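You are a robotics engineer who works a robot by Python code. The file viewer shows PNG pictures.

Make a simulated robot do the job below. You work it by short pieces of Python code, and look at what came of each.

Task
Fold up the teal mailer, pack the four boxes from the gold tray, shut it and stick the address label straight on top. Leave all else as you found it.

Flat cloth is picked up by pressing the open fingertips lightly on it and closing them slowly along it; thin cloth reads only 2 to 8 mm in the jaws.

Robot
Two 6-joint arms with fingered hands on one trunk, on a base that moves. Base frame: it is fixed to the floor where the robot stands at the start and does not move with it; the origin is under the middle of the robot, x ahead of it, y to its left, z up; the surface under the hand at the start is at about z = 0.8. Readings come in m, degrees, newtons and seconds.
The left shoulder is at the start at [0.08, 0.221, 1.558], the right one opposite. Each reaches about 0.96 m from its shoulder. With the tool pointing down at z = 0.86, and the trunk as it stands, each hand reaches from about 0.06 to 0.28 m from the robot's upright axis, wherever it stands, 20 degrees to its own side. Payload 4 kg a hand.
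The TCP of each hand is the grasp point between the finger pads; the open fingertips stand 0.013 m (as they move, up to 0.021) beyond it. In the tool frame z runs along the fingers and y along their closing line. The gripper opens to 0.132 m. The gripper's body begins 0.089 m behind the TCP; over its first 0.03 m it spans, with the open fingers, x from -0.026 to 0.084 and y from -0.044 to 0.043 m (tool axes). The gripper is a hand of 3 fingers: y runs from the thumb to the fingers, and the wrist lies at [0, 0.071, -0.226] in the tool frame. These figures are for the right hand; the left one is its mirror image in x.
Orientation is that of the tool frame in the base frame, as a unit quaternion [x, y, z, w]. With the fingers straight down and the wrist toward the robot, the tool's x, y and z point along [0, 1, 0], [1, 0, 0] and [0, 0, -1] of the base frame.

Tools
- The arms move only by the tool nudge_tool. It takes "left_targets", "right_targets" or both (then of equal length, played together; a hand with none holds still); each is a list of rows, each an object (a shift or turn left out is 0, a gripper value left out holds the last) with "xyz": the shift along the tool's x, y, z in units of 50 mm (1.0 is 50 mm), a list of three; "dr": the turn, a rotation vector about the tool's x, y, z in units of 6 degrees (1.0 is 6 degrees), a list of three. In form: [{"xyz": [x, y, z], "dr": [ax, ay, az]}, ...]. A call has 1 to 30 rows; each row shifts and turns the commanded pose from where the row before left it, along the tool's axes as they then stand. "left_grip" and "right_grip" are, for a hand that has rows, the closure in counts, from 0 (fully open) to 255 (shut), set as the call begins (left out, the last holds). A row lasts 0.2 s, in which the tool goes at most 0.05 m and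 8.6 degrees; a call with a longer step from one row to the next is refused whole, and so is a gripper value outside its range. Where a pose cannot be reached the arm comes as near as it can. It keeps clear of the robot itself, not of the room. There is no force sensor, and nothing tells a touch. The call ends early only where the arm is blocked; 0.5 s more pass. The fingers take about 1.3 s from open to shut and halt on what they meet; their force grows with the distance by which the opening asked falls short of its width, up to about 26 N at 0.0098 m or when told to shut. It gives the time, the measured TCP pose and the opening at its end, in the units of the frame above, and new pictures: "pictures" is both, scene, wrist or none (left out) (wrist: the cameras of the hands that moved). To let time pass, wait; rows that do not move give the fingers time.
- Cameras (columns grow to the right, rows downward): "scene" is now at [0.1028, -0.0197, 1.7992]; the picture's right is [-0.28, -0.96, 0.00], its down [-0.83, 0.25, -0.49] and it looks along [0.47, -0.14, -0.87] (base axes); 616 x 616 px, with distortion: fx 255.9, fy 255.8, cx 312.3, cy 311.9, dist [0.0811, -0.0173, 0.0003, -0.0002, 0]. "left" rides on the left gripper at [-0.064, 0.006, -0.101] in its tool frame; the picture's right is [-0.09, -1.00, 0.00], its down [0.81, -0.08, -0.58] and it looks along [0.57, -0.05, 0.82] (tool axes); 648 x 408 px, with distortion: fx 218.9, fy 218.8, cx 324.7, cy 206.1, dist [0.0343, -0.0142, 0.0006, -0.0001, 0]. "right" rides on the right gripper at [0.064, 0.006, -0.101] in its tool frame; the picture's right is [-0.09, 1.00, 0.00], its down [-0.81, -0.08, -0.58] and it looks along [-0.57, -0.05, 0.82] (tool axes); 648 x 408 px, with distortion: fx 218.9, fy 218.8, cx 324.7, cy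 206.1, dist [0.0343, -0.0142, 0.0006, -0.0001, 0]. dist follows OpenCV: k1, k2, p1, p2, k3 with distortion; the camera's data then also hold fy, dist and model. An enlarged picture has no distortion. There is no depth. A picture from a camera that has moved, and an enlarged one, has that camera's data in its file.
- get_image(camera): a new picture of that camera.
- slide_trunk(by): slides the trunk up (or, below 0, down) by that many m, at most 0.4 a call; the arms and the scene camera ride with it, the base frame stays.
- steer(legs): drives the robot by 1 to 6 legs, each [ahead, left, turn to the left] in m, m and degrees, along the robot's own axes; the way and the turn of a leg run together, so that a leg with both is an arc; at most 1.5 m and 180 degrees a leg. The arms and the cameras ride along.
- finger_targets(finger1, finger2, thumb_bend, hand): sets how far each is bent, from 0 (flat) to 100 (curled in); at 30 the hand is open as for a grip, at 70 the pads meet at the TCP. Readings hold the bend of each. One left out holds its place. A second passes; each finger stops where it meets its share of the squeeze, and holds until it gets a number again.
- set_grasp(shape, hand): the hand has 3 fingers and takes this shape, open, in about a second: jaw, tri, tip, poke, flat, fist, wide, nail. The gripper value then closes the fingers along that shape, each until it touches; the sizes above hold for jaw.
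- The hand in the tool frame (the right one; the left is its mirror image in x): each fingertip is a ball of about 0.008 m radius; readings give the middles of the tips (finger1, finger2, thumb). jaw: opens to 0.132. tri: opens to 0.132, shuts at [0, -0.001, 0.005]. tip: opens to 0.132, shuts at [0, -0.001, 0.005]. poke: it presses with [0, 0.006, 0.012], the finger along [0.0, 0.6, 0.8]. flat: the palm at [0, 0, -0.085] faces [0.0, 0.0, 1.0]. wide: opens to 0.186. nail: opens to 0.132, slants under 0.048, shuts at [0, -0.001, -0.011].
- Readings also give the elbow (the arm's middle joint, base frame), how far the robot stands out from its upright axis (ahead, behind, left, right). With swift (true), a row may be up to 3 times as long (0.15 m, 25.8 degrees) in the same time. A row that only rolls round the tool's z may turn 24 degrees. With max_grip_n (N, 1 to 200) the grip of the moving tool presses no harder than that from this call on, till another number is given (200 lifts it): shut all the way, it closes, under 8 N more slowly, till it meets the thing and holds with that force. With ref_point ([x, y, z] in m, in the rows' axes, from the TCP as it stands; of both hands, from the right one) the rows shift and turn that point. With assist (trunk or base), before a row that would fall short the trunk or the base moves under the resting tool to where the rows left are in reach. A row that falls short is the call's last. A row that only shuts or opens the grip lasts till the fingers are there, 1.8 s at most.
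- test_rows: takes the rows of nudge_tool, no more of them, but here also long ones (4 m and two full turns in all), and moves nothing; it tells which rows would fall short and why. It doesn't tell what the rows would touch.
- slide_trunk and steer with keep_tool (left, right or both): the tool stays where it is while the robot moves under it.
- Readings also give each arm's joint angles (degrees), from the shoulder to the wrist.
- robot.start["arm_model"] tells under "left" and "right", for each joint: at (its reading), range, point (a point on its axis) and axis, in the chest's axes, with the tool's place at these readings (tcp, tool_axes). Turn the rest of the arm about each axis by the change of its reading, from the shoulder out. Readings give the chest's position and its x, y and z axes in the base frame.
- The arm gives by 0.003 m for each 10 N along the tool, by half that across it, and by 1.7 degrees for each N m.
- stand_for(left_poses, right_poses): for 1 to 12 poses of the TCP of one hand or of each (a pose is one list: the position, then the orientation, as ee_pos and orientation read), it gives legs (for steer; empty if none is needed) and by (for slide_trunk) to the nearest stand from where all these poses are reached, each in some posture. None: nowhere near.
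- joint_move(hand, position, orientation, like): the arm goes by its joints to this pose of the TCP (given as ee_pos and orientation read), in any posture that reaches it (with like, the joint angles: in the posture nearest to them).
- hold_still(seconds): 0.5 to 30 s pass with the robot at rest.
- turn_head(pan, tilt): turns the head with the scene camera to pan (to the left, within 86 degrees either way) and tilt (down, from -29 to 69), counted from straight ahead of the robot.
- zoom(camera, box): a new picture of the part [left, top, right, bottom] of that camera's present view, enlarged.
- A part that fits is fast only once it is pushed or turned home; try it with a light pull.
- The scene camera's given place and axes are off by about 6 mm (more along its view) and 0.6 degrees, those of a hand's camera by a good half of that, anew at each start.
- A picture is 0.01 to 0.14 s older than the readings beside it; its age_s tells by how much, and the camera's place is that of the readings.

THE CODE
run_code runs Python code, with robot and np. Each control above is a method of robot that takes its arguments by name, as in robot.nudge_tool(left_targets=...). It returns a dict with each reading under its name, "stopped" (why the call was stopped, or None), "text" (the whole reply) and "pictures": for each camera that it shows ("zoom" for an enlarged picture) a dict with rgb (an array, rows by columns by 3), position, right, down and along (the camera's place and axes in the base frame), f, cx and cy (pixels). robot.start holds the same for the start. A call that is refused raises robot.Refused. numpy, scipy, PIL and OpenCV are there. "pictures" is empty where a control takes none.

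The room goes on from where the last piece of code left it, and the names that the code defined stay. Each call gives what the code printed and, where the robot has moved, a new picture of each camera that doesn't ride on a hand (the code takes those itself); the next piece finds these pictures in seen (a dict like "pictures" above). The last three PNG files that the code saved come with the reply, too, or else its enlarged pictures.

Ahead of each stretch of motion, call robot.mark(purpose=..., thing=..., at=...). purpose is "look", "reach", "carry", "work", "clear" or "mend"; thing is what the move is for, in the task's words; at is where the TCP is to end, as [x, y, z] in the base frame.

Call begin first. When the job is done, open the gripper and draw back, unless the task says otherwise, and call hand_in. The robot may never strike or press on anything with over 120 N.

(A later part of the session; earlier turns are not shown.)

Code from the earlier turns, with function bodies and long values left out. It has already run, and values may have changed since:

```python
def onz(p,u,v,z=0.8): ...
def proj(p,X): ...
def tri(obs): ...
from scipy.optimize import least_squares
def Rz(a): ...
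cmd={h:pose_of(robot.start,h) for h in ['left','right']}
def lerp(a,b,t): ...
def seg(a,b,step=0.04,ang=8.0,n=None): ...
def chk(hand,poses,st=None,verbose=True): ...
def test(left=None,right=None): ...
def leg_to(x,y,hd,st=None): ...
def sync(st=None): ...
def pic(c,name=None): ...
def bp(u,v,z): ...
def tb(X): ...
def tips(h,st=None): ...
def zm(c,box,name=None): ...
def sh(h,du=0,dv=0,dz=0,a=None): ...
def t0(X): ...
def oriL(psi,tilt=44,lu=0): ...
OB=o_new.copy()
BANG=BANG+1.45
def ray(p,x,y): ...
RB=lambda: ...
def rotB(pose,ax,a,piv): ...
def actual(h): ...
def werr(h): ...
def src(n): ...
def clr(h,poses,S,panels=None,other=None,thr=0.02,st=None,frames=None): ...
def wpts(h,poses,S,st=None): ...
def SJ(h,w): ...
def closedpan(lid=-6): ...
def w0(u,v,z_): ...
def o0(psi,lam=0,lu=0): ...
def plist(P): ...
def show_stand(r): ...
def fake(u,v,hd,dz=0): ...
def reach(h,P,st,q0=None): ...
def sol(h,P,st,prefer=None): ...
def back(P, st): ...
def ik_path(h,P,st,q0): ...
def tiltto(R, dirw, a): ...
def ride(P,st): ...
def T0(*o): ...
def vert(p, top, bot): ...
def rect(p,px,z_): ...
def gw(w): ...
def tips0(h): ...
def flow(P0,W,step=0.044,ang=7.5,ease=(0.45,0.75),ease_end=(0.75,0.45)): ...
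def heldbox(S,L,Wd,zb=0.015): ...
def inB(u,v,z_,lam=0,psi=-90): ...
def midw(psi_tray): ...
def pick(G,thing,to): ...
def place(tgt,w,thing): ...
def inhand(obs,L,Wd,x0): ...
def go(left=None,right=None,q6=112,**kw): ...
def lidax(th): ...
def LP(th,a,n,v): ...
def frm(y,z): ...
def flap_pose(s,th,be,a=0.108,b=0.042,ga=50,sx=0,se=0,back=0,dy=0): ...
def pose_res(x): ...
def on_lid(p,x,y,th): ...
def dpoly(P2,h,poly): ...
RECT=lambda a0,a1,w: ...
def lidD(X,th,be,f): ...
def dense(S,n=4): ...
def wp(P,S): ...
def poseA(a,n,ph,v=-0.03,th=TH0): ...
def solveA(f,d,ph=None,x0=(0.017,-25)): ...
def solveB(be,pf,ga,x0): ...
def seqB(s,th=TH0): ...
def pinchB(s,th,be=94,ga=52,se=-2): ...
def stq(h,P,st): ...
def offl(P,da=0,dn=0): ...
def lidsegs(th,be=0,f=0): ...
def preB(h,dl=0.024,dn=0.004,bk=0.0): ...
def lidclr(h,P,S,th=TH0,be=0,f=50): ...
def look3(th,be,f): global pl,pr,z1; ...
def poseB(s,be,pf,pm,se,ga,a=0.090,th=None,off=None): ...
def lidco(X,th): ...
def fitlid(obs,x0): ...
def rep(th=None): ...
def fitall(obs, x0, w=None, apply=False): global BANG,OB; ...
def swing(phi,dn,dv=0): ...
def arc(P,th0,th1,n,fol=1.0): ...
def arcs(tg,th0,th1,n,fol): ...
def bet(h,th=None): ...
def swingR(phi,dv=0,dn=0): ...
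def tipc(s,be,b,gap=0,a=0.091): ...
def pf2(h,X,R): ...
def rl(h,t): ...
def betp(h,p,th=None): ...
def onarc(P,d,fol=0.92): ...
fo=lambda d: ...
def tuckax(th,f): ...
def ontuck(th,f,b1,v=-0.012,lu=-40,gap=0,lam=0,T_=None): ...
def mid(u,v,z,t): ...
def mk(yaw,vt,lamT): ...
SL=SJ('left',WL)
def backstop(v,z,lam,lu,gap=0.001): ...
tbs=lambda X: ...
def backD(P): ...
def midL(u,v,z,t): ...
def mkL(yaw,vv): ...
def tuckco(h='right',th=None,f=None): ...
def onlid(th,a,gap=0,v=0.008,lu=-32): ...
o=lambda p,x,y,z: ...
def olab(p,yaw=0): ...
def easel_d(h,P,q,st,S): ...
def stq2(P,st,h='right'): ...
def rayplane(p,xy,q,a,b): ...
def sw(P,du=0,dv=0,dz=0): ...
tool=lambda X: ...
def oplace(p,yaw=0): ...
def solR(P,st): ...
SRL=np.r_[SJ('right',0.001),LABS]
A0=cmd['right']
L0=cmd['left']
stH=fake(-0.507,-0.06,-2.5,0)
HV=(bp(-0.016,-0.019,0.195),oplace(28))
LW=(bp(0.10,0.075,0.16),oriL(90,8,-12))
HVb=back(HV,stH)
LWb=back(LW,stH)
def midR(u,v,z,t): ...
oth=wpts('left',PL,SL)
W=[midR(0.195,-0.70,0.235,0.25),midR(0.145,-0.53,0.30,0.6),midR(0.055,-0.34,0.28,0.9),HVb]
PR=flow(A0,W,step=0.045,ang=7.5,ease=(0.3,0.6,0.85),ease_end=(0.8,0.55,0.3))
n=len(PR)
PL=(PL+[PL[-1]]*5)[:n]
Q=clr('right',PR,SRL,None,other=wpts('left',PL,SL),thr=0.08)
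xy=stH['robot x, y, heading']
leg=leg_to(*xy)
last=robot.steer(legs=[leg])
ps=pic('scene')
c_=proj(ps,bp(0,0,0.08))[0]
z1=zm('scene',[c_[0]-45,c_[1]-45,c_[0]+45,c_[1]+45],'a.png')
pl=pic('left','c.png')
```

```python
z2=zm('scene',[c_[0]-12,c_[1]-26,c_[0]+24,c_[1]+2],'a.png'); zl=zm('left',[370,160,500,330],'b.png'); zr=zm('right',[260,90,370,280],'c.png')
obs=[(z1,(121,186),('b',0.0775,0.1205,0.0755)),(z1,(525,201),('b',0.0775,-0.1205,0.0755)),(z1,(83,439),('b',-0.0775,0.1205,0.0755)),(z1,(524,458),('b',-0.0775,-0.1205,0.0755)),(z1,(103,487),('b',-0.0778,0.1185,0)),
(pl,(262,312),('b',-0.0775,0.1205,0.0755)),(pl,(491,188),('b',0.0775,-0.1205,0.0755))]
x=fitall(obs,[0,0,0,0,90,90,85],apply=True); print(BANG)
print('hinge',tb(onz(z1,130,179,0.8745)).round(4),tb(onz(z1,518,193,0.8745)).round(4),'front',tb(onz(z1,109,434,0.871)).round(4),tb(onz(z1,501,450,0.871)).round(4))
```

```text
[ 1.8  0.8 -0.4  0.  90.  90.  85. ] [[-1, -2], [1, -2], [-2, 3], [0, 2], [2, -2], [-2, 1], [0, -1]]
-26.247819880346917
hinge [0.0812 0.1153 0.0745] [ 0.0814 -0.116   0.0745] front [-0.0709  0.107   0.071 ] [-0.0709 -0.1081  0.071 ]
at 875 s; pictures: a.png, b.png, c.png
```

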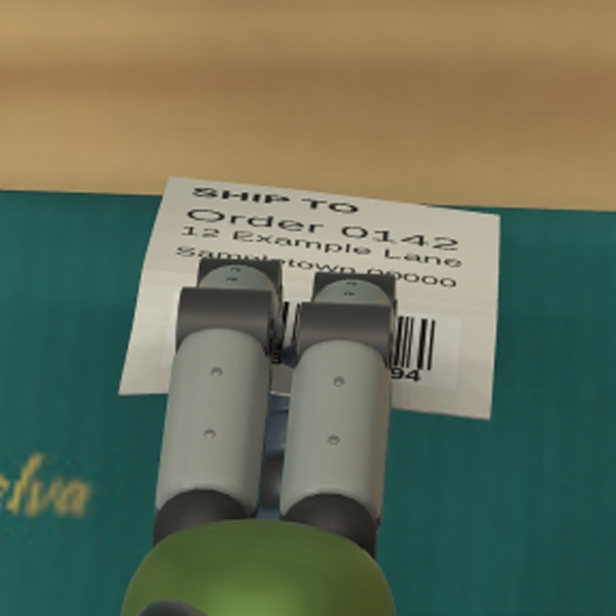

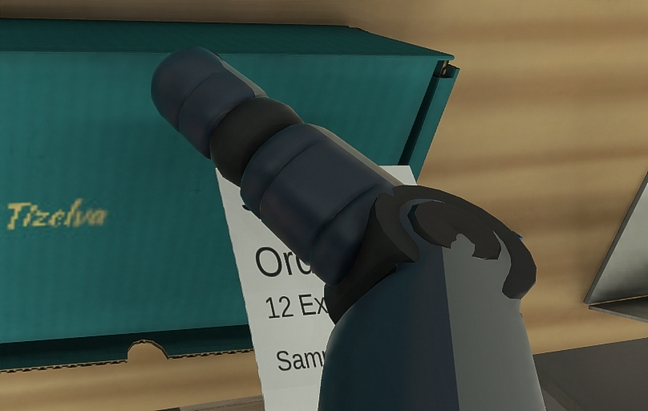

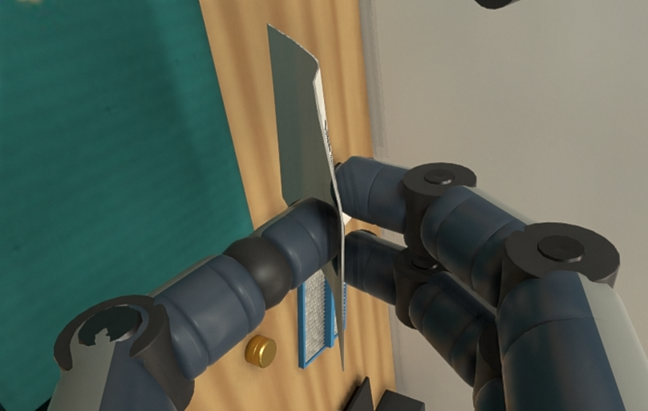

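```python
P,R=actual('right')
C={}
for nm,ob in dict(FL=[(z2,169,177),(zr,267,23),(zl,216,167)],FL2=[(z2,169,177),(zr,267,23)],FR=[(z2,500,214),(zl,411,166),(zr,283,199)],FR2=[(z2,500,214),(zr,283,199)],FR3=[(z2,500,214),(zl,411,166)],NL=[(z2,119,395),(zr,316,70)],NR=[(z2,490,419),(zr,343,371)]).items():
    X,e=tri(ob); C[nm]=X; print(nm,tb(X).round(4),'tool',tool(X),np.round(e,4))
print(tb(P),RB().T@R)
```

```text
FL [0.0609 0.0132 0.128 ] tool [ 0.0351 -0.0253  0.1   ] [0.0003 0.0009 0.0012]
FL2 [0.0611 0.0137 0.1273] tool [ 0.0356 -0.0259  0.1006] [0.0002 0.0002]
FR [ 0.0564 -0.0634  0.1234] tool [-0.0415 -0.0315  0.098 ] [0.0011 0.0006 0.001 ]
FR2 [ 0.0556 -0.0629  0.1241] tool [-0.041  -0.0313  0.0969] [0.0009 0.0009]
FR3 [ 0.0569 -0.0627  0.124 ] tool [-0.0408 -0.0308  0.0981] [0.0006 0.0006]
NL [-0.0206  0.0162  0.1979] tool [ 0.0385 -0.0021 -0.0048] [0.004 0.004]
NR [-0.0271 -0.0635  0.2015] tool [-0.0412 -0.002  -0.0125] [0.0007 0.0007]
[-0.0153 -0.0223  0.1974] [[-0.0035  0.4711  0.8821]
 [ 1.      0.0002  0.0038]
 [ 0.0016  0.8821 -0.4711]]
at 875 s; pictures: none, as the robot has not moved
```

```python
d=ray(z2,119,395); oo=np.array(z2['position']); dt=R.T@d; ot=R.T@(oo-P); NL=oo+d*(-0.002-ot[1])/dt[1]; print('NL',tb(NL).round(4),tool(NL))
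def pinchpose(u,h,p,v=-0.0163,yaw=0):
    R_=oplace(p,yaw); return (bp(u,v,0.0735+h)-R_@np.array([0,0,0.004]),R_)
P1=pinchpose(-0.0075,0.0775,28)
PR=[lerp(cmd['right'],P1,t) for t in (0.15,0.45,0.75,0.93,1)]
r=go(right=PR); P,R=actual('right'); print(tb(P),werr('right'))
z2=zm('scene',[c_[0]-12,c_[1]-26,c_[0]+24,c_[1]+10],'a.png'); zl=zm('left',[370,160,500,330],'b.png'); zr=zm('right',[260,70,370,280],'c.png')
```

```text
NL [-0.0234  0.0126  0.1995] [ 0.0349 -0.002  -0.008 ]
left [0.728  0.1412 0.9609] err [ 2.2  3.3 -1.2] 0.2deg w 0.0397 bend [58.0, 58.0, 58.0] q [1.2, 14.2, 0.0, 73.7, 49.0, -82.9, 77.4]
right [0.5886 0.1105 0.9521] err [ 0.2  1.1 -0.8] 0.2deg w 0.0001 bend [71.0, 71.0, 72.0] q [-49.9, -2.8, 0.0, 86.1, -18.4, -70.3, 56.4]
t 876.3 stopped None
[-0.0114 -0.0152  0.1521] (array([-0.4,  1.1, -0.8]), array([-0.16,  0.08,  0.12]))
at 876 s; pictures: scene, a.png, b.png, c.png
```

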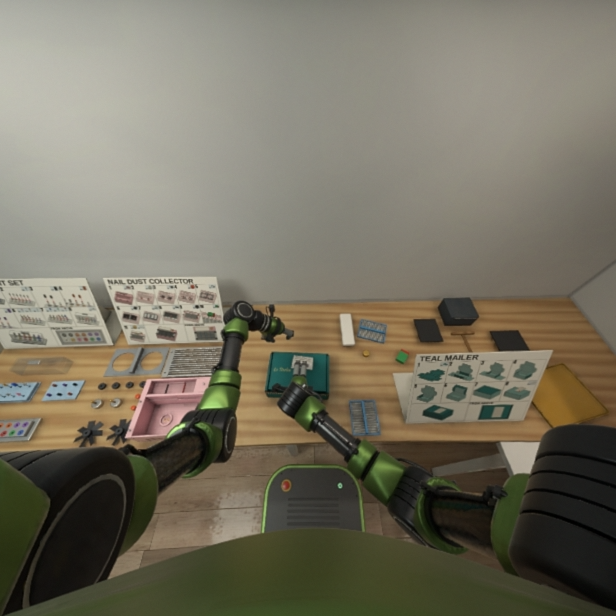

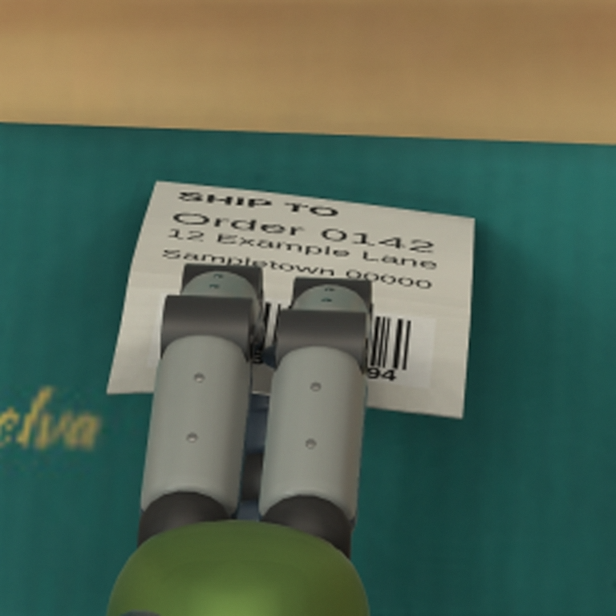

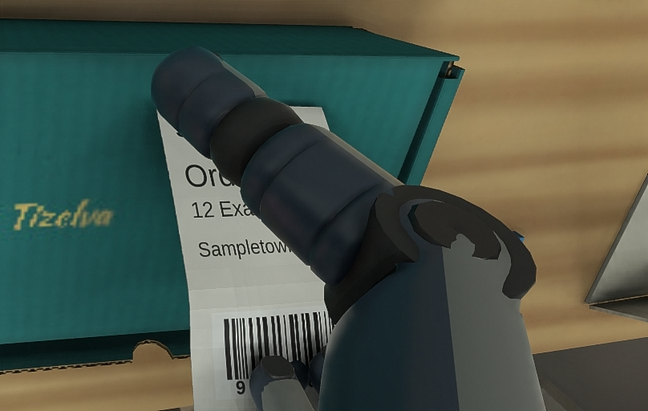

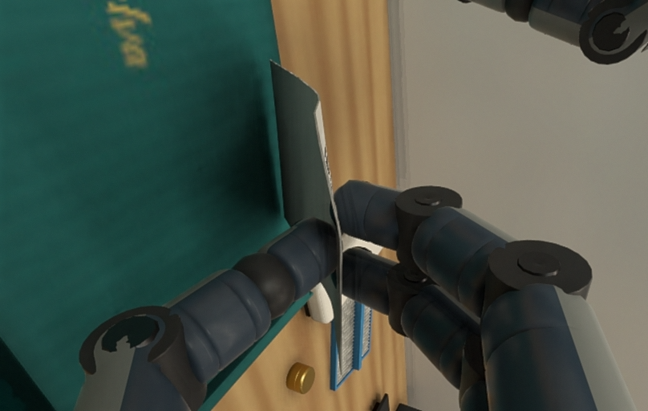

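```python
for nm,ob in dict(FL=[(z2,156,180),(zr,271,61)],FR=[(z2,475,218),(zl,322,107),(zr,285,218)],FR2=[(z2,475,218),(zr,285,218)],NR=[(z2,462,418),(zr,339,372)]).items():
    X,e=tri(ob); C[nm]=X; print(nm,tb(X).round(4),'tool',tool(X),np.round(e,4))
d=ray(z2,107,392); oo=np.array(z2['position']); dt=R.T@d; ot=R.T@(oo-P); NL=oo+d*(-0.002-ot[1])/dt[1]; print('NL',tb(NL).round(4),tool(NL))
print('hinge line',tb(onz(z2,0,121,0.8745)).round(4),tb(onz(z2,615,144,0.8745)).round(4))
KP=[(-0.0072,0.072,28),(-0.011,0.065,28),(-0.019,0.055,29),(-0.0265,0.043,31.5),(-0.0305,0.033,34.5),(-0.032,0.027,37),(-0.0325,0.0245,38)]
PR=[pinchpose(*k,v=-0.0168) for k in KP]
X=wp(PR[-1],dense(SJ('right',0.001))[0]); Y=tbs(X[:,:3]); m=(Y[:,0]>-0.1); print('lowest over box',(Y[m,2]-X[m,3]).min().round(4),Y[m][np.argmin(Y[m,2]-X[m,3])].round(3))
clr('right',PR,SRL,None,other=wpts('left',[cmd['left']],SL)[0],thr=0.06); test(right=PR)
```

```text
FL [0.0652 0.0218 0.0806] tool [ 0.0371 -0.0269  0.1012] [0.0005 0.0005]
FR [ 0.0603 -0.0548  0.0765] tool [-0.0395 -0.0331  0.0988] [0.001  0.0007 0.0009]
FR2 [ 0.0599 -0.0544  0.0766] tool [-0.0391 -0.0332  0.0984] [0.0009 0.0009]
NR [-0.022  -0.0548  0.1541] tool [-0.0395 -0.0034 -0.0103] [0.0009 0.0009]
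NL [-0.0182  0.0215  0.1533] [ 0.0367 -0.002  -0.0066]
hinge line [0.0822 0.0619 0.0745] [ 0.0823 -0.0866  0.0745]
lowest over box 0.0774 [-0.09  -0.017  0.089]
right n 7 worst 0.0000 min [-50.  -3.  79. -18. -71.  53.] max [-48.  -1.  85. -10. -68.  58.] end [-48.  -1.  79. -10. -71.  53.]
  clear: {'bench': (0.018, 6, 39)} jstep [1. 1. 1. 3. 1. 2.]
every row is in reach
right fingertips at the last pose, as now bent (base frame): [[0.578, 0.128, 0.903], [0.567, 0.107, 0.901], [0.565, 0.122, 0.892]]
at 876 s; pictures: scene
```

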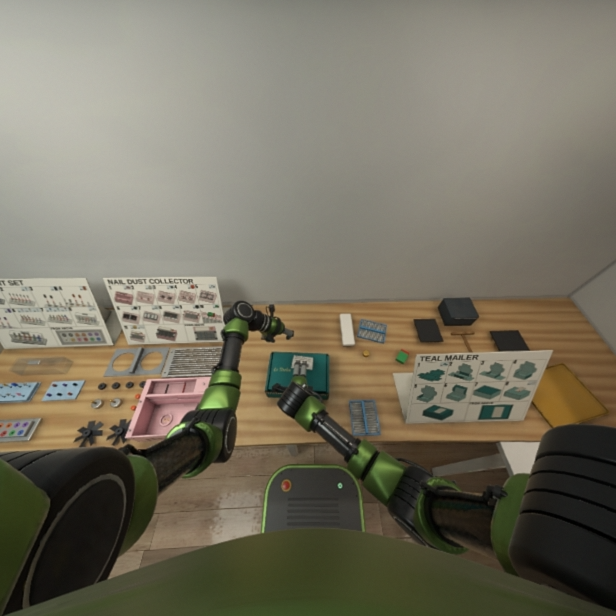

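```python
cax=Rz(BANG)@np.array([0.714,0,-0.70]); cax/=np.linalg.norm(cax)
KP=[(-0.0075,0.0765,28,-4.0),(-0.0075,0.0725,28,-4.6),(-0.011,0.066,28,-4.4),(-0.0185,0.0555,29,-3.2),(-0.026,0.0435,31.5,-1.8),(-0.030,0.0335,34.5,-0.7),(-0.0318,0.0275,37,0),(-0.0323,0.025,38,0)]
PR=[]
for u,h_,p,ro in KP:
    q=pinchpose(u,h_,p,v=-0.0186); PR.append(rotB(q,cax,ro,q[0]+q[1]@np.array([0,0,0.004])))
robot.mark(purpose='carry',thing='address label',at=list(map(float,PR[-1][0])))
r=go(right=PR); P,R=actual('right'); print(tb(P),werr('right'),last['right_fingertips'])
z2=zm('scene',[c_[0]-12,c_[1]-26,c_[0]+28,c_[1]+14],'a.png'); zl=zm('left',[340,160,500,330],'b.png'); zr=zm('right',[260,60,420,280],'c.png')
```

```text
left [0.728  0.1413 0.9609] err [ 2.2  3.4 -1.2] 0.2deg w 0.0397 bend [58.0, 58.0, 58.0] q [1.2, 14.2, 0.0, 73.7, 49.0, -82.9, 77.4]
right [0.5665 0.119  0.8998] err [ 1.   0.9 -1.2] 0.3deg w 0.0011 bend [71.0, 72.0, 73.0] q [-48.8, -1.0, 0.0, 79.7, -10.0, -71.6, 54.0]
t 878.5 stopped None
[-0.035  -0.0174  0.0998] (array([ 0.5,  1.2, -1.2]), array([-0.21,  0.09, -0.22])) [[0.0118, 0.0071, 0.0049], [-0.012, 0.0038, 0.0043], [0.0, -0.0076, 0.0034]]
at 879 s; pictures: scene, a.png, b.png, c.png
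```

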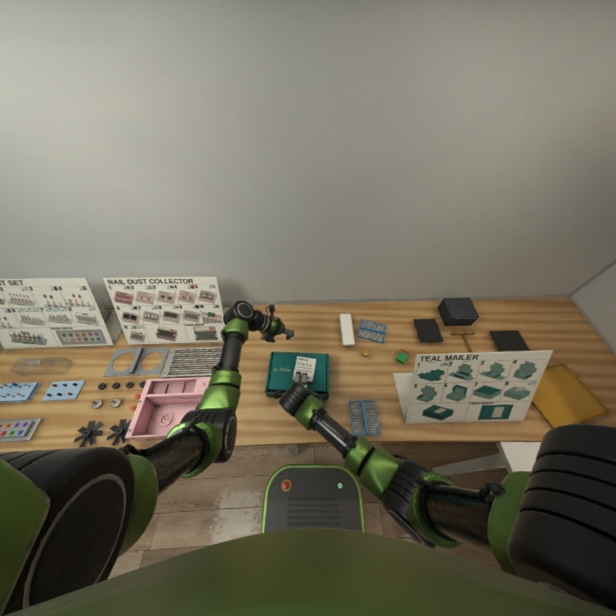

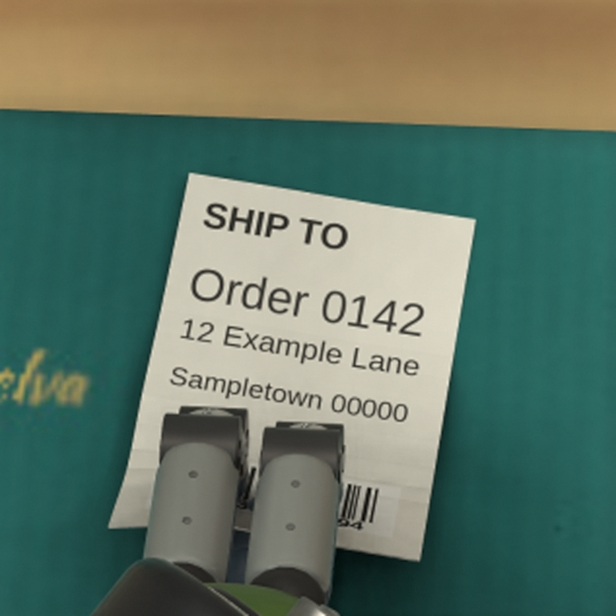

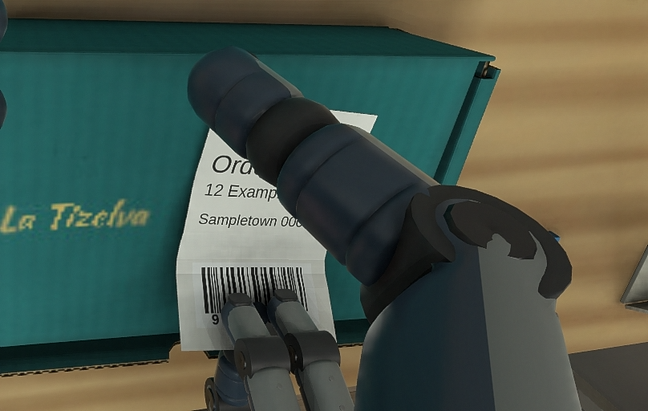

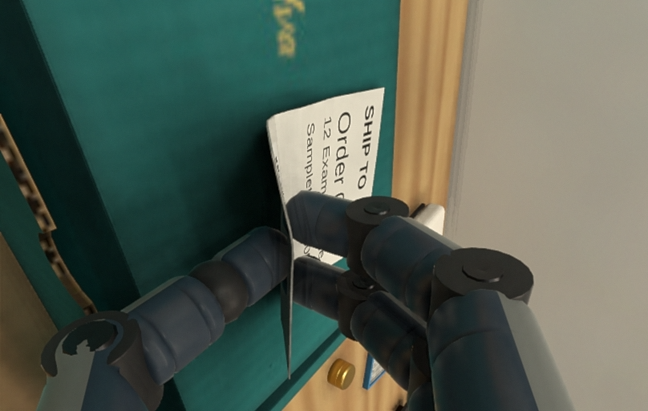

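```python
for nm,ob in dict(FL=[(z2,189,173),(zr,384,88)],FR=[(z2,476,220),(zl,378,115)],NR=[(z2,420,562),(zr,289,379)],NL=[(z2,108,528),(zl,181,351)]).items():
    X,e=tri(ob); C[nm]=X; print(nm,tb(X).round(4),'tool',tool(X),np.round(e,4))
print('flat',tb(onz(z2,189,173,0.8745)).round(4),tb(onz(z2,476,220,0.8745)).round(4))
print('hinge line',tb(onz(z2,0,108,0.8745)).round(4),tb(onz(z2,615,130,0.8745)).round(4))
```

```text
FL [0.0638 0.0091 0.0779] tool [0.027  0.0437 0.0911] [0.0001 0.0001]
FR [ 0.0556 -0.0668  0.0749] tool [-0.0489  0.0362  0.087 ] [0.0006 0.0006]
NR [-0.0488 -0.0564  0.1059] tool [-0.0391 -0.0037 -0.0145] [0.0009 0.0009]
NL [-0.0423  0.0189  0.105 ] tool [ 0.0363 -0.0004 -0.0091] [0.0004 0.0004]
flat [0.0655 0.0095 0.0745] [ 0.0553 -0.0663  0.0745]
hinge line [0.0821 0.0611 0.0745] [ 0.0826 -0.1022  0.0745]
at 879 s; pictures: none, as the robot has not moved
```

```python
Q0=cmd['right']; pv=Q0[0]+Q0[1]@np.array([0,0,0.004]); ZV=np.array([0,0,1.])
def turn(a,dz=0,du=0,dv=0):
    q=rotB(Q0,ZV,a,pv); return (q[0]+Rz(BANG)@np.array([du,dv,dz]),q[1])
PR=[turn(6.5*t,0.002*min(1,2*t),-0.0005*t) for t in (0.15,0.45,0.78,1)]
robot.mark(purpose='mend',thing='address label',at=list(map(float,PR[-1][0])))
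r=go(right=PR); P,R=actual('right'); print(tb(P),werr('right'),last['right_fingertips'])
z2=zm('scene',[c_[0]-12,c_[1]-26,c_[0]+28,c_[1]+14],'a.png'); zl=zm('left',[340,160,500,330],'b.png'); zr=zm('right',[260,60,420,280],'c.png')
```

```text
left [0.7279 0.1412 0.9609] err [ 2.1  3.3 -1.2] 0.2deg w 0.0397 bend [58.0, 58.0, 58.0] q [1.2, 14.2, 0.0, 73.7, 49.0, -82.9, 77.4]
right [0.5656 0.1202 0.9014] err [ 0.7  2.2 -1.6] 0.4deg w 0.0007 bend [71.0, 72.0, 73.0] q [-47.3, -3.0, 0.0, 82.2, -8.9, -70.8, 45.6]
t 879.7 stopped None
[-0.0363 -0.0167  0.1014] (array([-0.4,  2.3, -1.6]), array([-0.36,  0.13, -0.07])) [[0.0118, 0.0071, 0.0049], [-0.0126, 0.004, 0.0044], [0.0, -0.0076, 0.0034]]
at 880 s; pictures: scene, a.png, b.png, c.png
```

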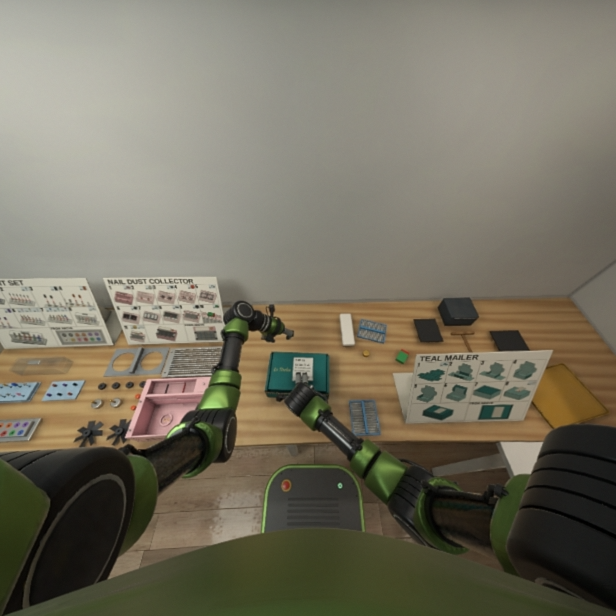

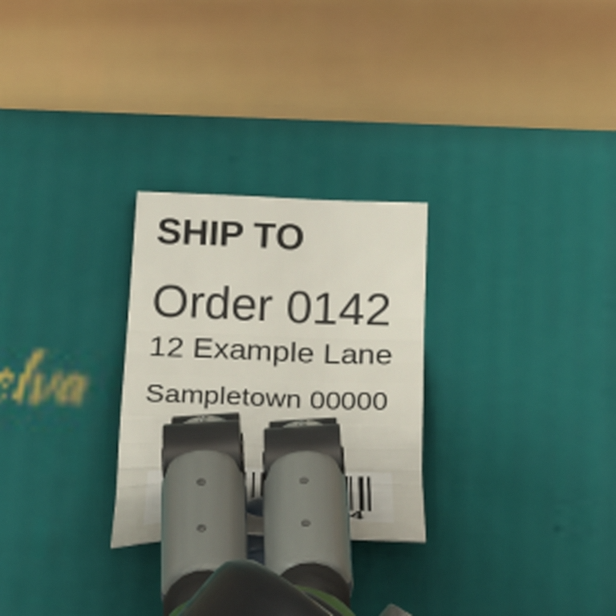

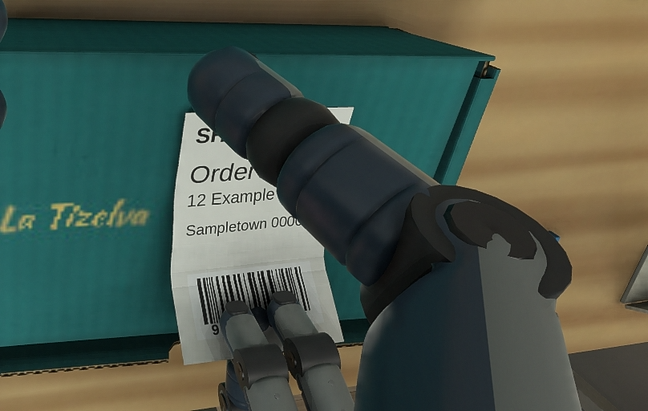

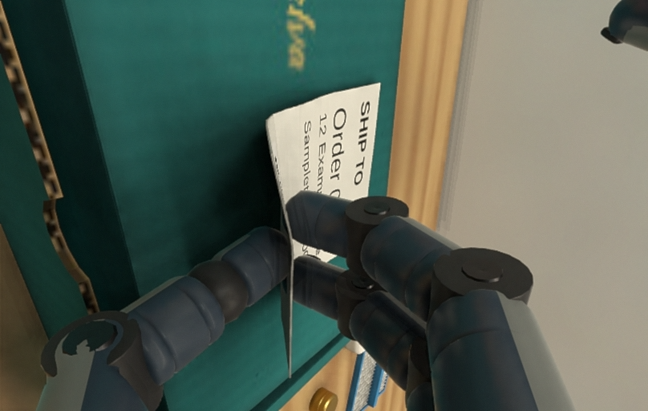

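```python
a,b=tb(onz(z2,137,191,0.8745)),tb(onz(z2,428,203,0.8745)); print(a.round(4),b.round(4),'centre',((a+b)/2).round(4),'skew',np.degrees(np.arctan2(b[0]-a[0],a[1]-b[1])).round(2))
h1,h2=tb(onz(z2,0,108,0.8745)),tb(onz(z2,615,130,0.8745)); print('hinge skew',np.degrees(np.arctan2(h2[0]-h1[0],h1[1]-h2[1])).round(2))
print('edges mid',tb(onz(z2,126,340,0.875)).round(4),tb(onz(z2,425,350,0.875)).round(4))
for nm,ob in dict(FL=[(z2,137,191),(zr,380,83),(zl,187,114)],FR=[(z2,428,203),(zl,353,107)],NR=[(z2,426,542),(zr,290,377)],NL=[(z2,110,548),(zl,184,365)]).items():
    X,e=tri(ob); C[nm]=X; print(nm,tb(X).round(4),np.round(e,4))
print(last['left_fingertips'])
TL=np.array(last['left_fingertips'])
def pressL(u,z,v=-0.018,lu=0,lam=0,T_=None):
    T_=TL if T_ is None else T_; R_=oriL(90,lam,lu); X=tbs(T_@R_.T+OB)
    return (bp(u-X[2,0],v-(X[:2,1].mean()+X[2,1])/2,z+0.008-X[:,2].min()),R_)
oth=wpts('right',[cmd['right']],SJ('right',0.001))[0]
for lu in (0,5,-5):
  for u in (0.042,0.03):
    Pp=pressL(u,0.072,lu=lu); print(lu,u,tbs(TL@Pp[1].T+Pp[0]).round(3).tolist()); clr('left',seg(cmd['left'],Pp),SL,None,other=oth,thr=0.06)
```

```text
[0.0597 0.0227 0.0745] [ 0.0595 -0.0537  0.0745] centre [ 0.0596 -0.0155  0.0745] skew -0.16
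hinge skew 0.15
edges mid [0.0181 0.022  0.075 ] [ 0.0186 -0.0546  0.075 ]
FL [0.0582 0.0217 0.0788] [0.0008 0.0002 0.0006]
FR [ 0.0596 -0.0539  0.0749] [0.0004 0.0004]
NR [-0.0444 -0.0577  0.1084] [0.0005 0.0005]
NL [-0.0481  0.0176  0.1075] [0.0006 0.0006]
[[-0.0125, 0.029, 0.0051], [0.012, 0.0278, 0.005], [0.0003, -0.0293, 0.004]]
0 0.042 [[0.055, 0.011, 0.08], [0.03, 0.01, 0.08], [0.042, -0.047, 0.081]]
left n 4 worst 0.0000 min [-14.  14.  60.  41. -80.  81.] max [ -3.  17.  71.  47. -72.  90.] end [-14.  17.  60.  41. -72.  90.]
  clear: {'other': (0.0336, 3, 38)} jstep [4. 1. 5. 2. 3. 3.]
0 0.03 [[0.043, 0.011, 0.08], [0.018, 0.01, 0.08], [0.03, -0.047, 0.081]]
left n 4 worst 0.0000 min [-14.  13.  63.  41. -80.  81.] max [ -3.  14.  72.  47. -73.  91.] end [-14.  14.  63.  41. -73.  91.]
  clear: {'other': (0.0288, 3, 38)} jstep [4. 1. 4. 2. 3. 3.]
5 0.042 [[0.055, 0.011, 0.08], [0.03, 0.01, 0.082], [0.042, -0.047, 0.082]]
left n 4 worst 0.0000 min [-13.  15.  54.  42. -81.  81.] max [ -3.  21.  70.  47. -75.  91.] end [-13.  21.  54.  42. -75.  91.]
  clear: {'other': (0.0425, 3, 39)} jstep [4. 3. 7. 2. 2. 4.]
5 0.03 [[0.043, 0.011, 0.08], [0.018, 0.01, 0.082], [0.03, -0.047, 0.082]]
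left n 4 worst 0.0000 min [-14.  15.  57.  42. -81.  82.] max [ -3.  18.  71.  47. -76.  92.] end [-14.  18.  57.  42. -76.  92.]
  clear: {'other': (0.0375, 3, 38)} jstep [4. 2. 6. 2. 2. 4.]
-5 0.042 [[0.055, 0.011, 0.082], [0.03, 0.01, 0.08], [0.042, -0.047, 0.082]]
left n 4 worst 0.0000 min [-14.  13.  65.  41. -79.  80.] max [ -3.  13.  72.  47. -69.  88.] end [-14.  13.  65.  41. -69.  88.]
  clear: {'other': (0.0263, 3, 38)} jstep [4. 1. 3. 2. 4. 3.]
-5 0.03 [[0.043, 0.011, 0.082], [0.018, 0.01, 0.08], [0.03, -0.047, 0.082]]
left n 4 worst 0.0000 min [-15.  11.  68.  41. -80.  80.] max [ -3.  13.  73.  47. -70.  89.] end [-15.  11.  68.  41. -70.  89.]
  clear: {'other': (0.0237, 3, 38)} jstep [4. 1. 3. 2. 3. 3.]
at 880 s; pictures: none, as the robot has not moved
```

```python
def level(T_,lu=0):
    f=lambda lam:(lambda X:X[2,2]-X[:2,2].mean())(T_@oriL(90,lam,lu).T); return least_squares(lambda x:[f(x[0])*100],[0.]).x[0]
LAM=level(TL); print(LAM)
VL=-0.016
Pa=pressL(0.040,0.089,VL,lam=LAM); Pb=pressL(0.040,0.0715,VL,lam=LAM)
L0=cmd['left']; PL=flow(L0,[(lerp(L0,Pa,0.6)[0]+np.array([0,0,0.012]),lerp(L0,Pa,0.7)[1]),Pa],step=0.035,ease_end=(0.7,0.45))+[lerp(Pa,Pb,t) for t in (0.5,0.8,1,1)]
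Q=clr('left',PL,SL,None,other=oth,thr=0.06)
robot.mark(purpose='work',thing='address label',at=list(map(float,Pb[0])))
r=go(left=PL,lim=0.2); print(werr('left'),tips('left').round(4))
z2=zm('scene',[c_[0]-12,c_[1]-26,c_[0]+28,c_[1]+14],'a.png'); pl=pic('left','b.png'); zr=zm('right',[260,40,420,280],'c.png')
```

```text
-1.0425291085097337
left n 10 worst 0.0000 min [-14.  14.  60.  40. -82.  80.] max [ -1.  16.  74.  47. -72.  93.] end [-14.  16.  60.  40. -72.  90.]
  clear: {'other': (0.0317, 9, 38)} jstep [4. 1. 3. 3. 2. 5.]
left [0.6377 0.0891 0.8903] err [2.9 1.8 6.2] 0.5deg w 0.0411 bend [58.0, 58.0, 58.0] q [-13.8, 15.5, 0.0, 62.4, 40.2, -73.2, 90.8]
right [0.565  0.1192 0.9026] err [ 0.1  1.2 -0.4] 0.3deg w 0.0005 bend [71.0, 71.0, 73.0] q [-47.1, -2.9, 0.0, 81.9, -8.8, -70.8, 45.4]
t 882.3 stopped None
(array([1.8, 2.9, 6.2]), array([-0.11, -0.49,  0.01])) [[ 0.0546  0.0164  0.0858]
 [ 0.0301  0.0152  0.0857]
 [ 0.0424 -0.0407  0.0869]]
at 882 s; pictures: scene, a.png, b.png, c.png
```

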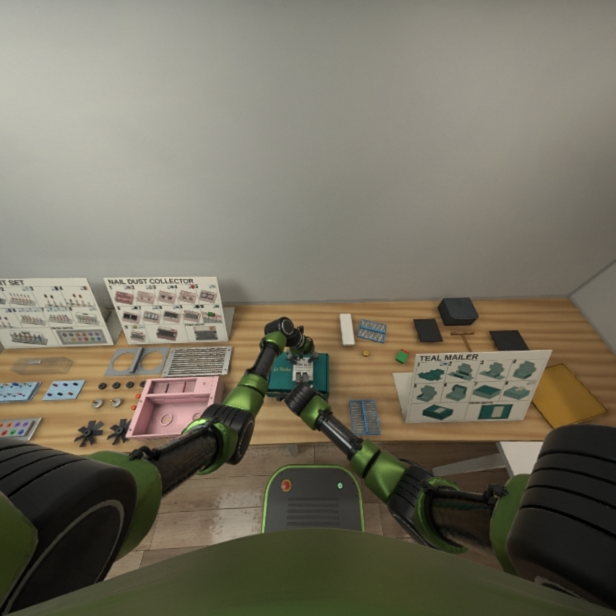

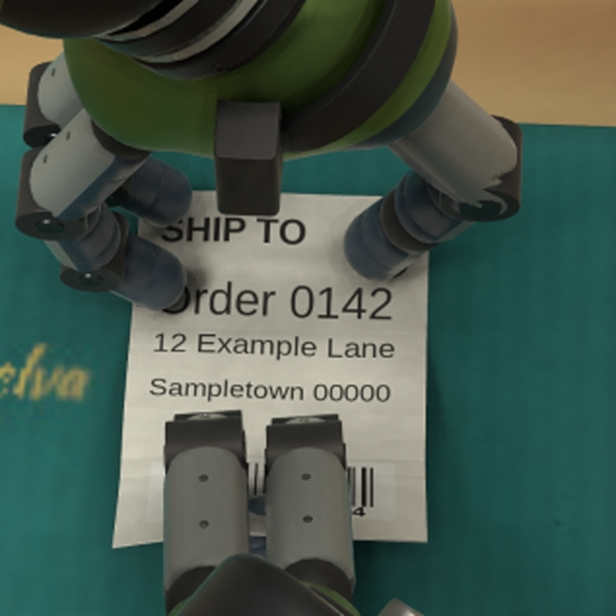

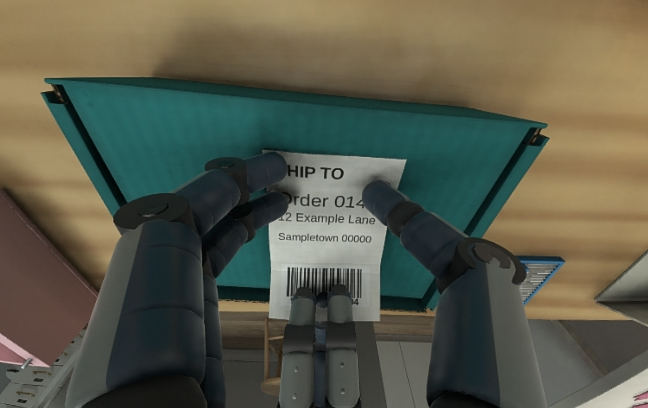

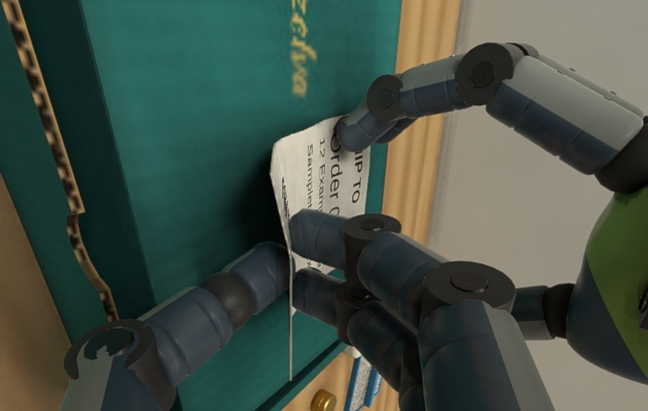

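```python
Q0=cmd['right']; p0=tb(Q0[0])
RE=(bp(-0.135,-0.10,0.15),oplace(36,14))
W=[sh('right',-0.012,0,0.006),sh('right',-0.04,-0.003,0.02),(bp(-0.11,-0.04,0.135),lerp(Q0,RE,0.4)[1]),RE]
PR=[sh('right',-0.001,0,0.001)]+flow(Q0,W,step=0.03,ease=(0.2,0.4,0.7))
L1=sh('left',0,0,0.003); PL=[L1]*len(PR)
Pn=pressL(-0.040,0.072,VL,lam=LAM)
clr('right',PR,SJ('right',0.014),None,other=wpts('left',[cmd['left']],SL)[0],thr=0.06); clr('right',PR[-1:],SJ('right',0.014),None,other=wpts('left',[Pn],SL)[0],thr=0.1); test(right=PR)
robot.mark(purpose='clear',thing='address label',at=list(map(float,RE[0])))
r=go(right=PR,right_grip=gw(0.014)); print(werr('left'))
z2=zm('scene',[c_[0]-12,c_[1]-26,c_[0]+28,c_[1]+22],'a.png'); pl=pic('left','b.png'); pr=pic('right','c.png')
```

```text
right n 9 worst 0.0000 min [-54. -26.  82. -10. -75.  40.] max [-46.  -3. 108.  -8. -71.  49.] end [-49. -26. 108.  -9. -72.  40.]
  clear: {'other': (0.0316, 0, 32)} jstep [2. 5. 6. 0. 2. 3.]
right n 1 worst 0.0000 min [-49. -26. 108.  -9. -72.  40.] max [-49. -26. 108.  -9. -72.  40.] end [-49. -26. 108.  -9. -72.  40.]
  clear: {'other': (0.0647, 0, 5)} jstep 
every row is in reach
right fingertips at the last pose, as now bent (base frame): [[0.45, 0.1, 0.953], [0.444, 0.077, 0.95], [0.438, 0.091, 0.941]]
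left [0.6366 0.0874 0.8888] err [1.8 0.1 4.7] 0.9deg w 0.04 bend [58.0, 58.0, 58.0] q [-13.6, 15.5, 0.0, 62.3, 40.8, -73.1, 90.3]
right [0.442  0.091  0.9495] err [ 1.8  1.9 -0.5] 0.3deg w 0.0163 bend [66.0, 66.0, 64.0] q [-50.6, -25.6, 0.0, 108.1, -9.4, -71.8, 41.0]
t 885.5 stopped None
(array([1.6, 0.9, 4.7]), array([-0.69, -0.5 , -0.11]))
at 886 s; pictures: scene, a.png, b.png, c.png
```

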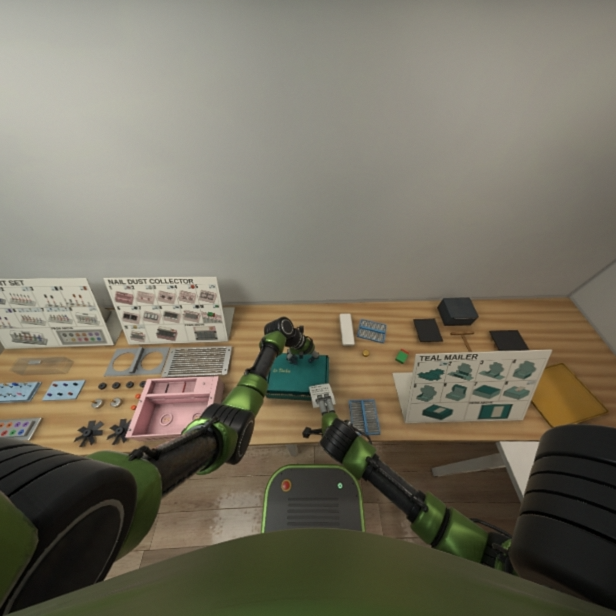

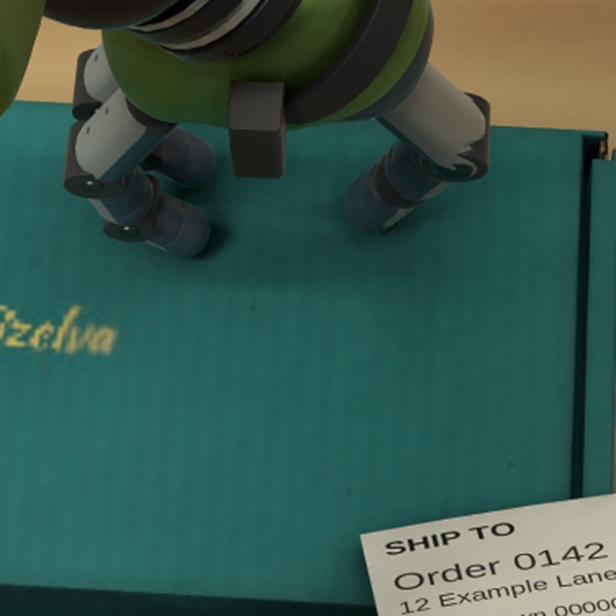

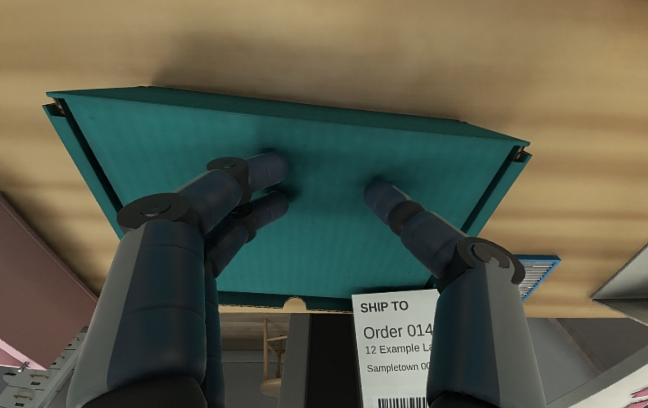

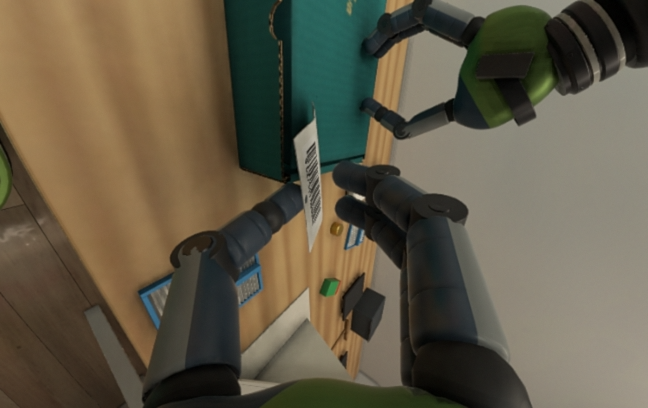

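```python
zr=zm('right',[260,95,380,265],'a.png'); ps=pic('scene'); c2=proj(ps,cmd['right'][0])[0]; z3=zm('scene',[c2[0]-22,c2[1]-24,c2[0]+18,c2[1]+16],'b.png'); zl=zm('left',[330,280,470,408],'c.png')
print(last['right_fingertips'])
```

```text
[[0.0122, 0.0153, 0.0046], [-0.0127, 0.0161, 0.0053], [-0.0001, -0.0183, 0.0047]]
at 886 s; pictures: a.png, b.png, c.png
```

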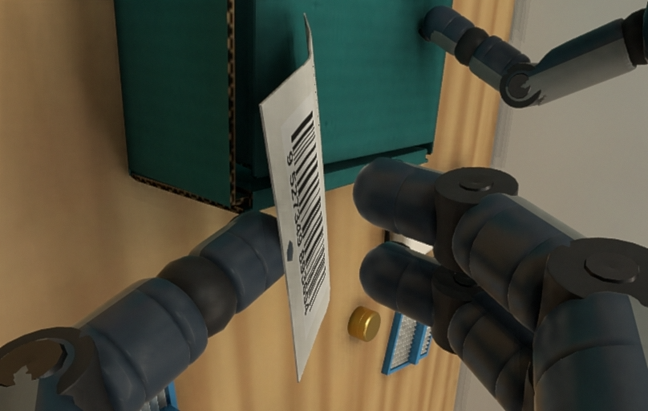

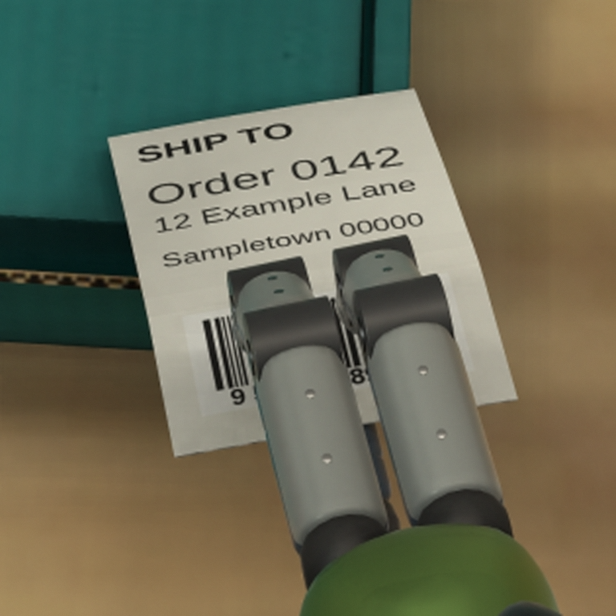

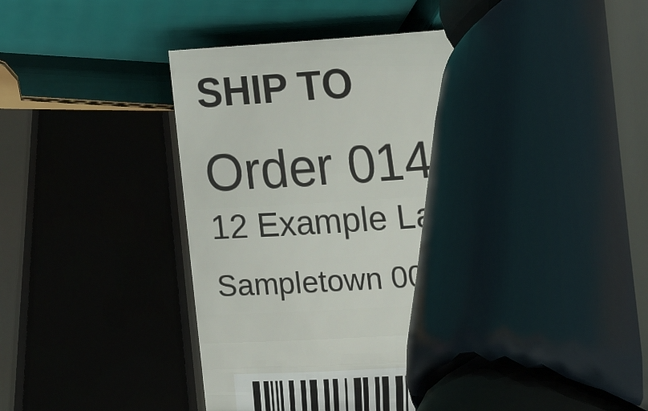

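```python
P,R=actual('right')
for nm,ob in dict(FL=[(z3,108,137),(zr,305,14),(zl,168,50)],NL=[(z3,175,457),(zr,260,104)],NR=[(z3,517,400),(zr,298,381)],FR=[(z3,414,89),(zl,444,30)]).items():
    X,e=tri(ob); C[nm]=X; print(nm,tb(X).round(4),'tool',tool(X),np.round(e,4))
z1=zm('scene',[c_[0]-45,c_[1]-45,c_[0]+45,c_[1]+45],'a.png')
print(robot.start['text'][:1500] if 'text' in robot.start else robot.start.keys())
```

```text
FL [-0.0585 -0.0455  0.0786] tool [ 0.0324 -0.0068  0.1113] [0.0006 0.0001 0.0005]
NL [-0.1499 -0.065   0.142 ] tool [ 0.0354 -0.0102 -0.0016] [0.0003 0.0003]
NR [-0.1351 -0.139   0.1426] tool [-0.0399 -0.0121 -0.0047] [0.0004 0.0004]
FR [-0.0449 -0.1164  0.0775] tool [-0.0396 -0.0103  0.1088] [0.0031 0.0031]
time: 0.0
left_ee_pos: [0.6008, 0.2212, 0.9421]
left_orientation: [0.707, 0.707, 0.0, -0.001]
left_grip_width: 0.1319
left_shape: jaw
left_bend: [30.0, 30.0, 30.0]
left_fingertips: [[-0.0122, 0.0732, 0.0048], [0.0121, 0.0736, 0.0049], [0.0002, -0.0745, 0.0038]]
left_joint angles: [0.0, 38.8, 0.0, 37.2, 0.0, -115.8, 0.0]
left_elbow: [0.3438, 0.2219, 1.2891]
right_ee_pos: [0.6014, -0.2208, 0.9437]
right_orientation: [0.707, 0.707, -0.001, -0.001]
right_grip_width: 0.132
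right_shape: jaw
right_bend: [30.0, 30.0, 30.0]
right_fingertips: [[0.0121, 0.0745, 0.0049], [-0.0116, 0.0738, 0.0049], [-0.0001, -0.0754, 0.0049]]
right_joint angles: [0.0, 38.8, 0.0, 37.3, 0.0, -115.9, 0.0]
right_elbow: [0.3463, -0.2209, 1.2895]
trunk travel left (down, up): [-0.811, 0.029]
robot x, y, heading: [0.0002, 0.0029, -0.2]
stands out: [0.726, 0.29, 0.293, 0.293]
chest position: [0.0059, 0.0007, 1.5587]
chest axes: [[1.0, 0.0, -0.0036], [0.0, 1.0, 0.0], [0.0036, 0.0, 1.0]]
head pan, tilt: [-16.6, 60.3]
at 886 s; pictures: a.png
```

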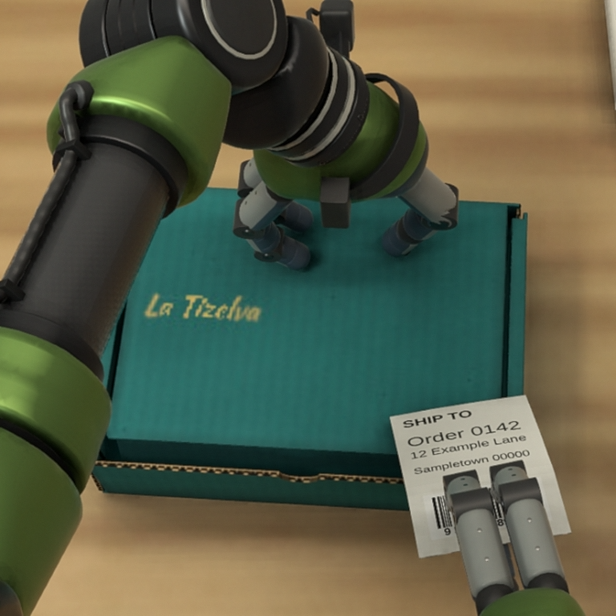

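```python
pl=pic('left')
obs=[(z1,(527,213),('b',0.0775,-0.1205,0.0755)),(z1,(103,493),('b',-0.0778,0.1185,0)),(pl,(42,106),('b',0.0775,0.1205,0.0755)),(pl,(532,154),('b',0.0775,-0.1205,0.0755)),(z1,(105,439),('b',-0.0709,0.107,0.071)),(z1,(521,204),('b',0.0814,-0.116,0.0745))]
x=fitall(obs,[0,0,0,0,90,90,85],apply=True); print(BANG)
print('hinge',tb(onz(z1,215,188,0.8745)).round(4),tb(onz(z1,521,204,0.8745)).round(4),'front',tb(onz(z1,105,439,0.871)).round(4),tb(onz(z1,390,455,0.871)).round(4))
Q0=cmd['right']; PT=(bp(-0.040,-0.017,0.104),oplace(38,0.7))
W=[(bp(*(tb(Q0[0])+[0.012,0.022,0.014])),lerp(Q0,PT,0.25)[1]),(bp(-0.07,-0.030,0.166),lerp(Q0,PT,0.75)[1]),(bp(-0.038,-0.017,0.150),oplace(35,0.7)),(bp(-0.038,-0.017,0.122),oplace(37,0.7)),PT]
PR=flow(Q0,W,step=0.022,ang=5,ease=(0.3,0.6),ease_end=(0.6,0.35)); n=len(PR)
L0=cmd['left']; LS=(bp(0.105,0.02,0.135),oriL(90,4,-4))
PL=flow(L0,[sh('left',0.004,0.002,0.024),LS],step=0.028); PL=(PL+[PL[-1]]*n)[:n]
LAB2=np.array([[x_,y_,z_,0.003] for x_ in (-0.04,0,0.036) for y_,z_ in ((-0.011,-0.003),(0,0.03),(0,0.07),(-0.01,0.11))])
clr('right',PR,np.r_[SJ('right',0.016),LAB2],None,other=wpts('left',PL,SL),thr=0.06); test(left=PL,right=PR)
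print([round(float(tbs(wp(p,LAB2)[:,:3])[:,2].min()),3) for p in PR])
```

```text
[-7.9  0.9 -0.9  0.  90.  90.  85. ] [[2, -1], [1, 0], [-6, -1], [1, 1], [3, 4], [1, 3]]
-27.139009521267884
hinge [0.0831 0.0665 0.0745] [ 0.0831 -0.1156  0.0745] front [-0.0689  0.1088  0.071 ] [-0.0687 -0.0478  0.071 ]
right n 11 worst 0.0000 min [-52. -25.  80. -12. -82.  41.] max [-50.  -2. 108.  -9. -72.  56.] end [-50.  -2.  80. -10. -72.  55.]
  clear: {'bench': (0.0254, 10, 39), 'other': (0.0437, 6, 32)} jstep [1. 4. 5. 1. 3. 3.]
every row is in reach
left fingertips at the last pose, as now bent (base frame): [[0.727, 0.114, 0.928], [0.705, 0.125, 0.926], [0.69, 0.069, 0.932]]
right fingertips at the last pose, as now bent (base frame): [[0.573, 0.132, 0.912], [0.562, 0.111, 0.912], [0.549, 0.131, 0.887]]
[0.081, 0.088, 0.091, 0.09, 0.09, 0.091, 0.087, 0.072, 0.049, 0.036, 0.028]
at 886 s; pictures: scene
```

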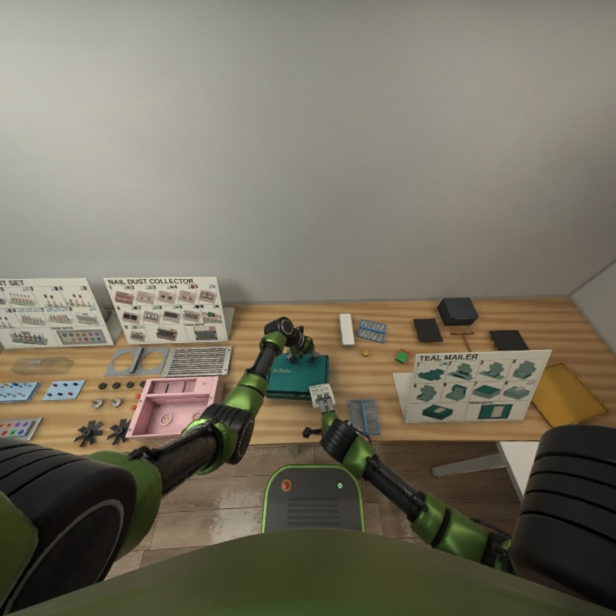

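```python
W=[(bp(*(tb(Q0[0])+[0.012,0.022,0.014])),lerp(Q0,PT,0.25)[1]),(bp(-0.065,-0.030,0.168),lerp(Q0,PT,0.75)[1]),(bp(-0.021,-0.017,0.156),oplace(35,0.7)),(bp(-0.022,-0.017,0.143),oplace(35.5,0.7)),(bp(-0.032,-0.017,0.124),oplace(37,0.7)),PT]
PR=flow(Q0,W,step=0.02,ang=5,ease=(0.3,0.6),ease_end=(0.6,0.35)); n=len(PR); PL=(PL+[PL[-1]]*n)[:n]
clr('right',PR,np.r_[SJ('right',0.016),LAB2],None,other=wpts('left',PL,SL),thr=0.06)
robot.mark(purpose='mend',thing='address label',at=list(map(float,PT[0])))
r=go(left=PL,right=PR,lim=0.2); print(werr('left'),werr('right'))
z2=zm('scene',[c_[0]-12,c_[1]-26,c_[0]+32,c_[1]+22],'a.png'); pl=pic('left','b.png'); zr=zm('right',[240,40,420,280],'c.png')
```

```text
right n 13 worst 0.0000 min [-52. -25.  80. -12. -82.  41.] max [-49.  -2. 108.  -9. -72.  55.] end [-50.  -2.  80. -10. -72.  55.]
  clear: {'bench': (0.0254, 12, 39), 'other': (0.039, 8, 32)} jstep [1. 3. 4. 1. 3. 3.]
left [0.7035 0.0944 0.9334] err [ 2.1  1.1 -1.6] 0.3deg w 0.0395 bend [58.0, 58.0, 58.0] q [-6.7, 19.9, 0.0, 62.8, 44.5, -79.3, 84.7]
right [0.5572 0.1279 0.9024] err [ 1.7  1.4 -1.6] 0.4deg w 0.0169 bend [66.0, 66.0, 64.0] q [-50.8, -2.0, 0.0, 81.2, -10.5, -72.4, 56.0]
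t 889.3 stopped None
(array([ 1.3,  1.9, -1.6]), array([0.09, 0.12, 0.29])) (array([ 0.9,  2. , -1.6]), array([-0.35,  0.05, -0.1 ]))
at 889 s; pictures: scene, a.png, b.png, c.png
```

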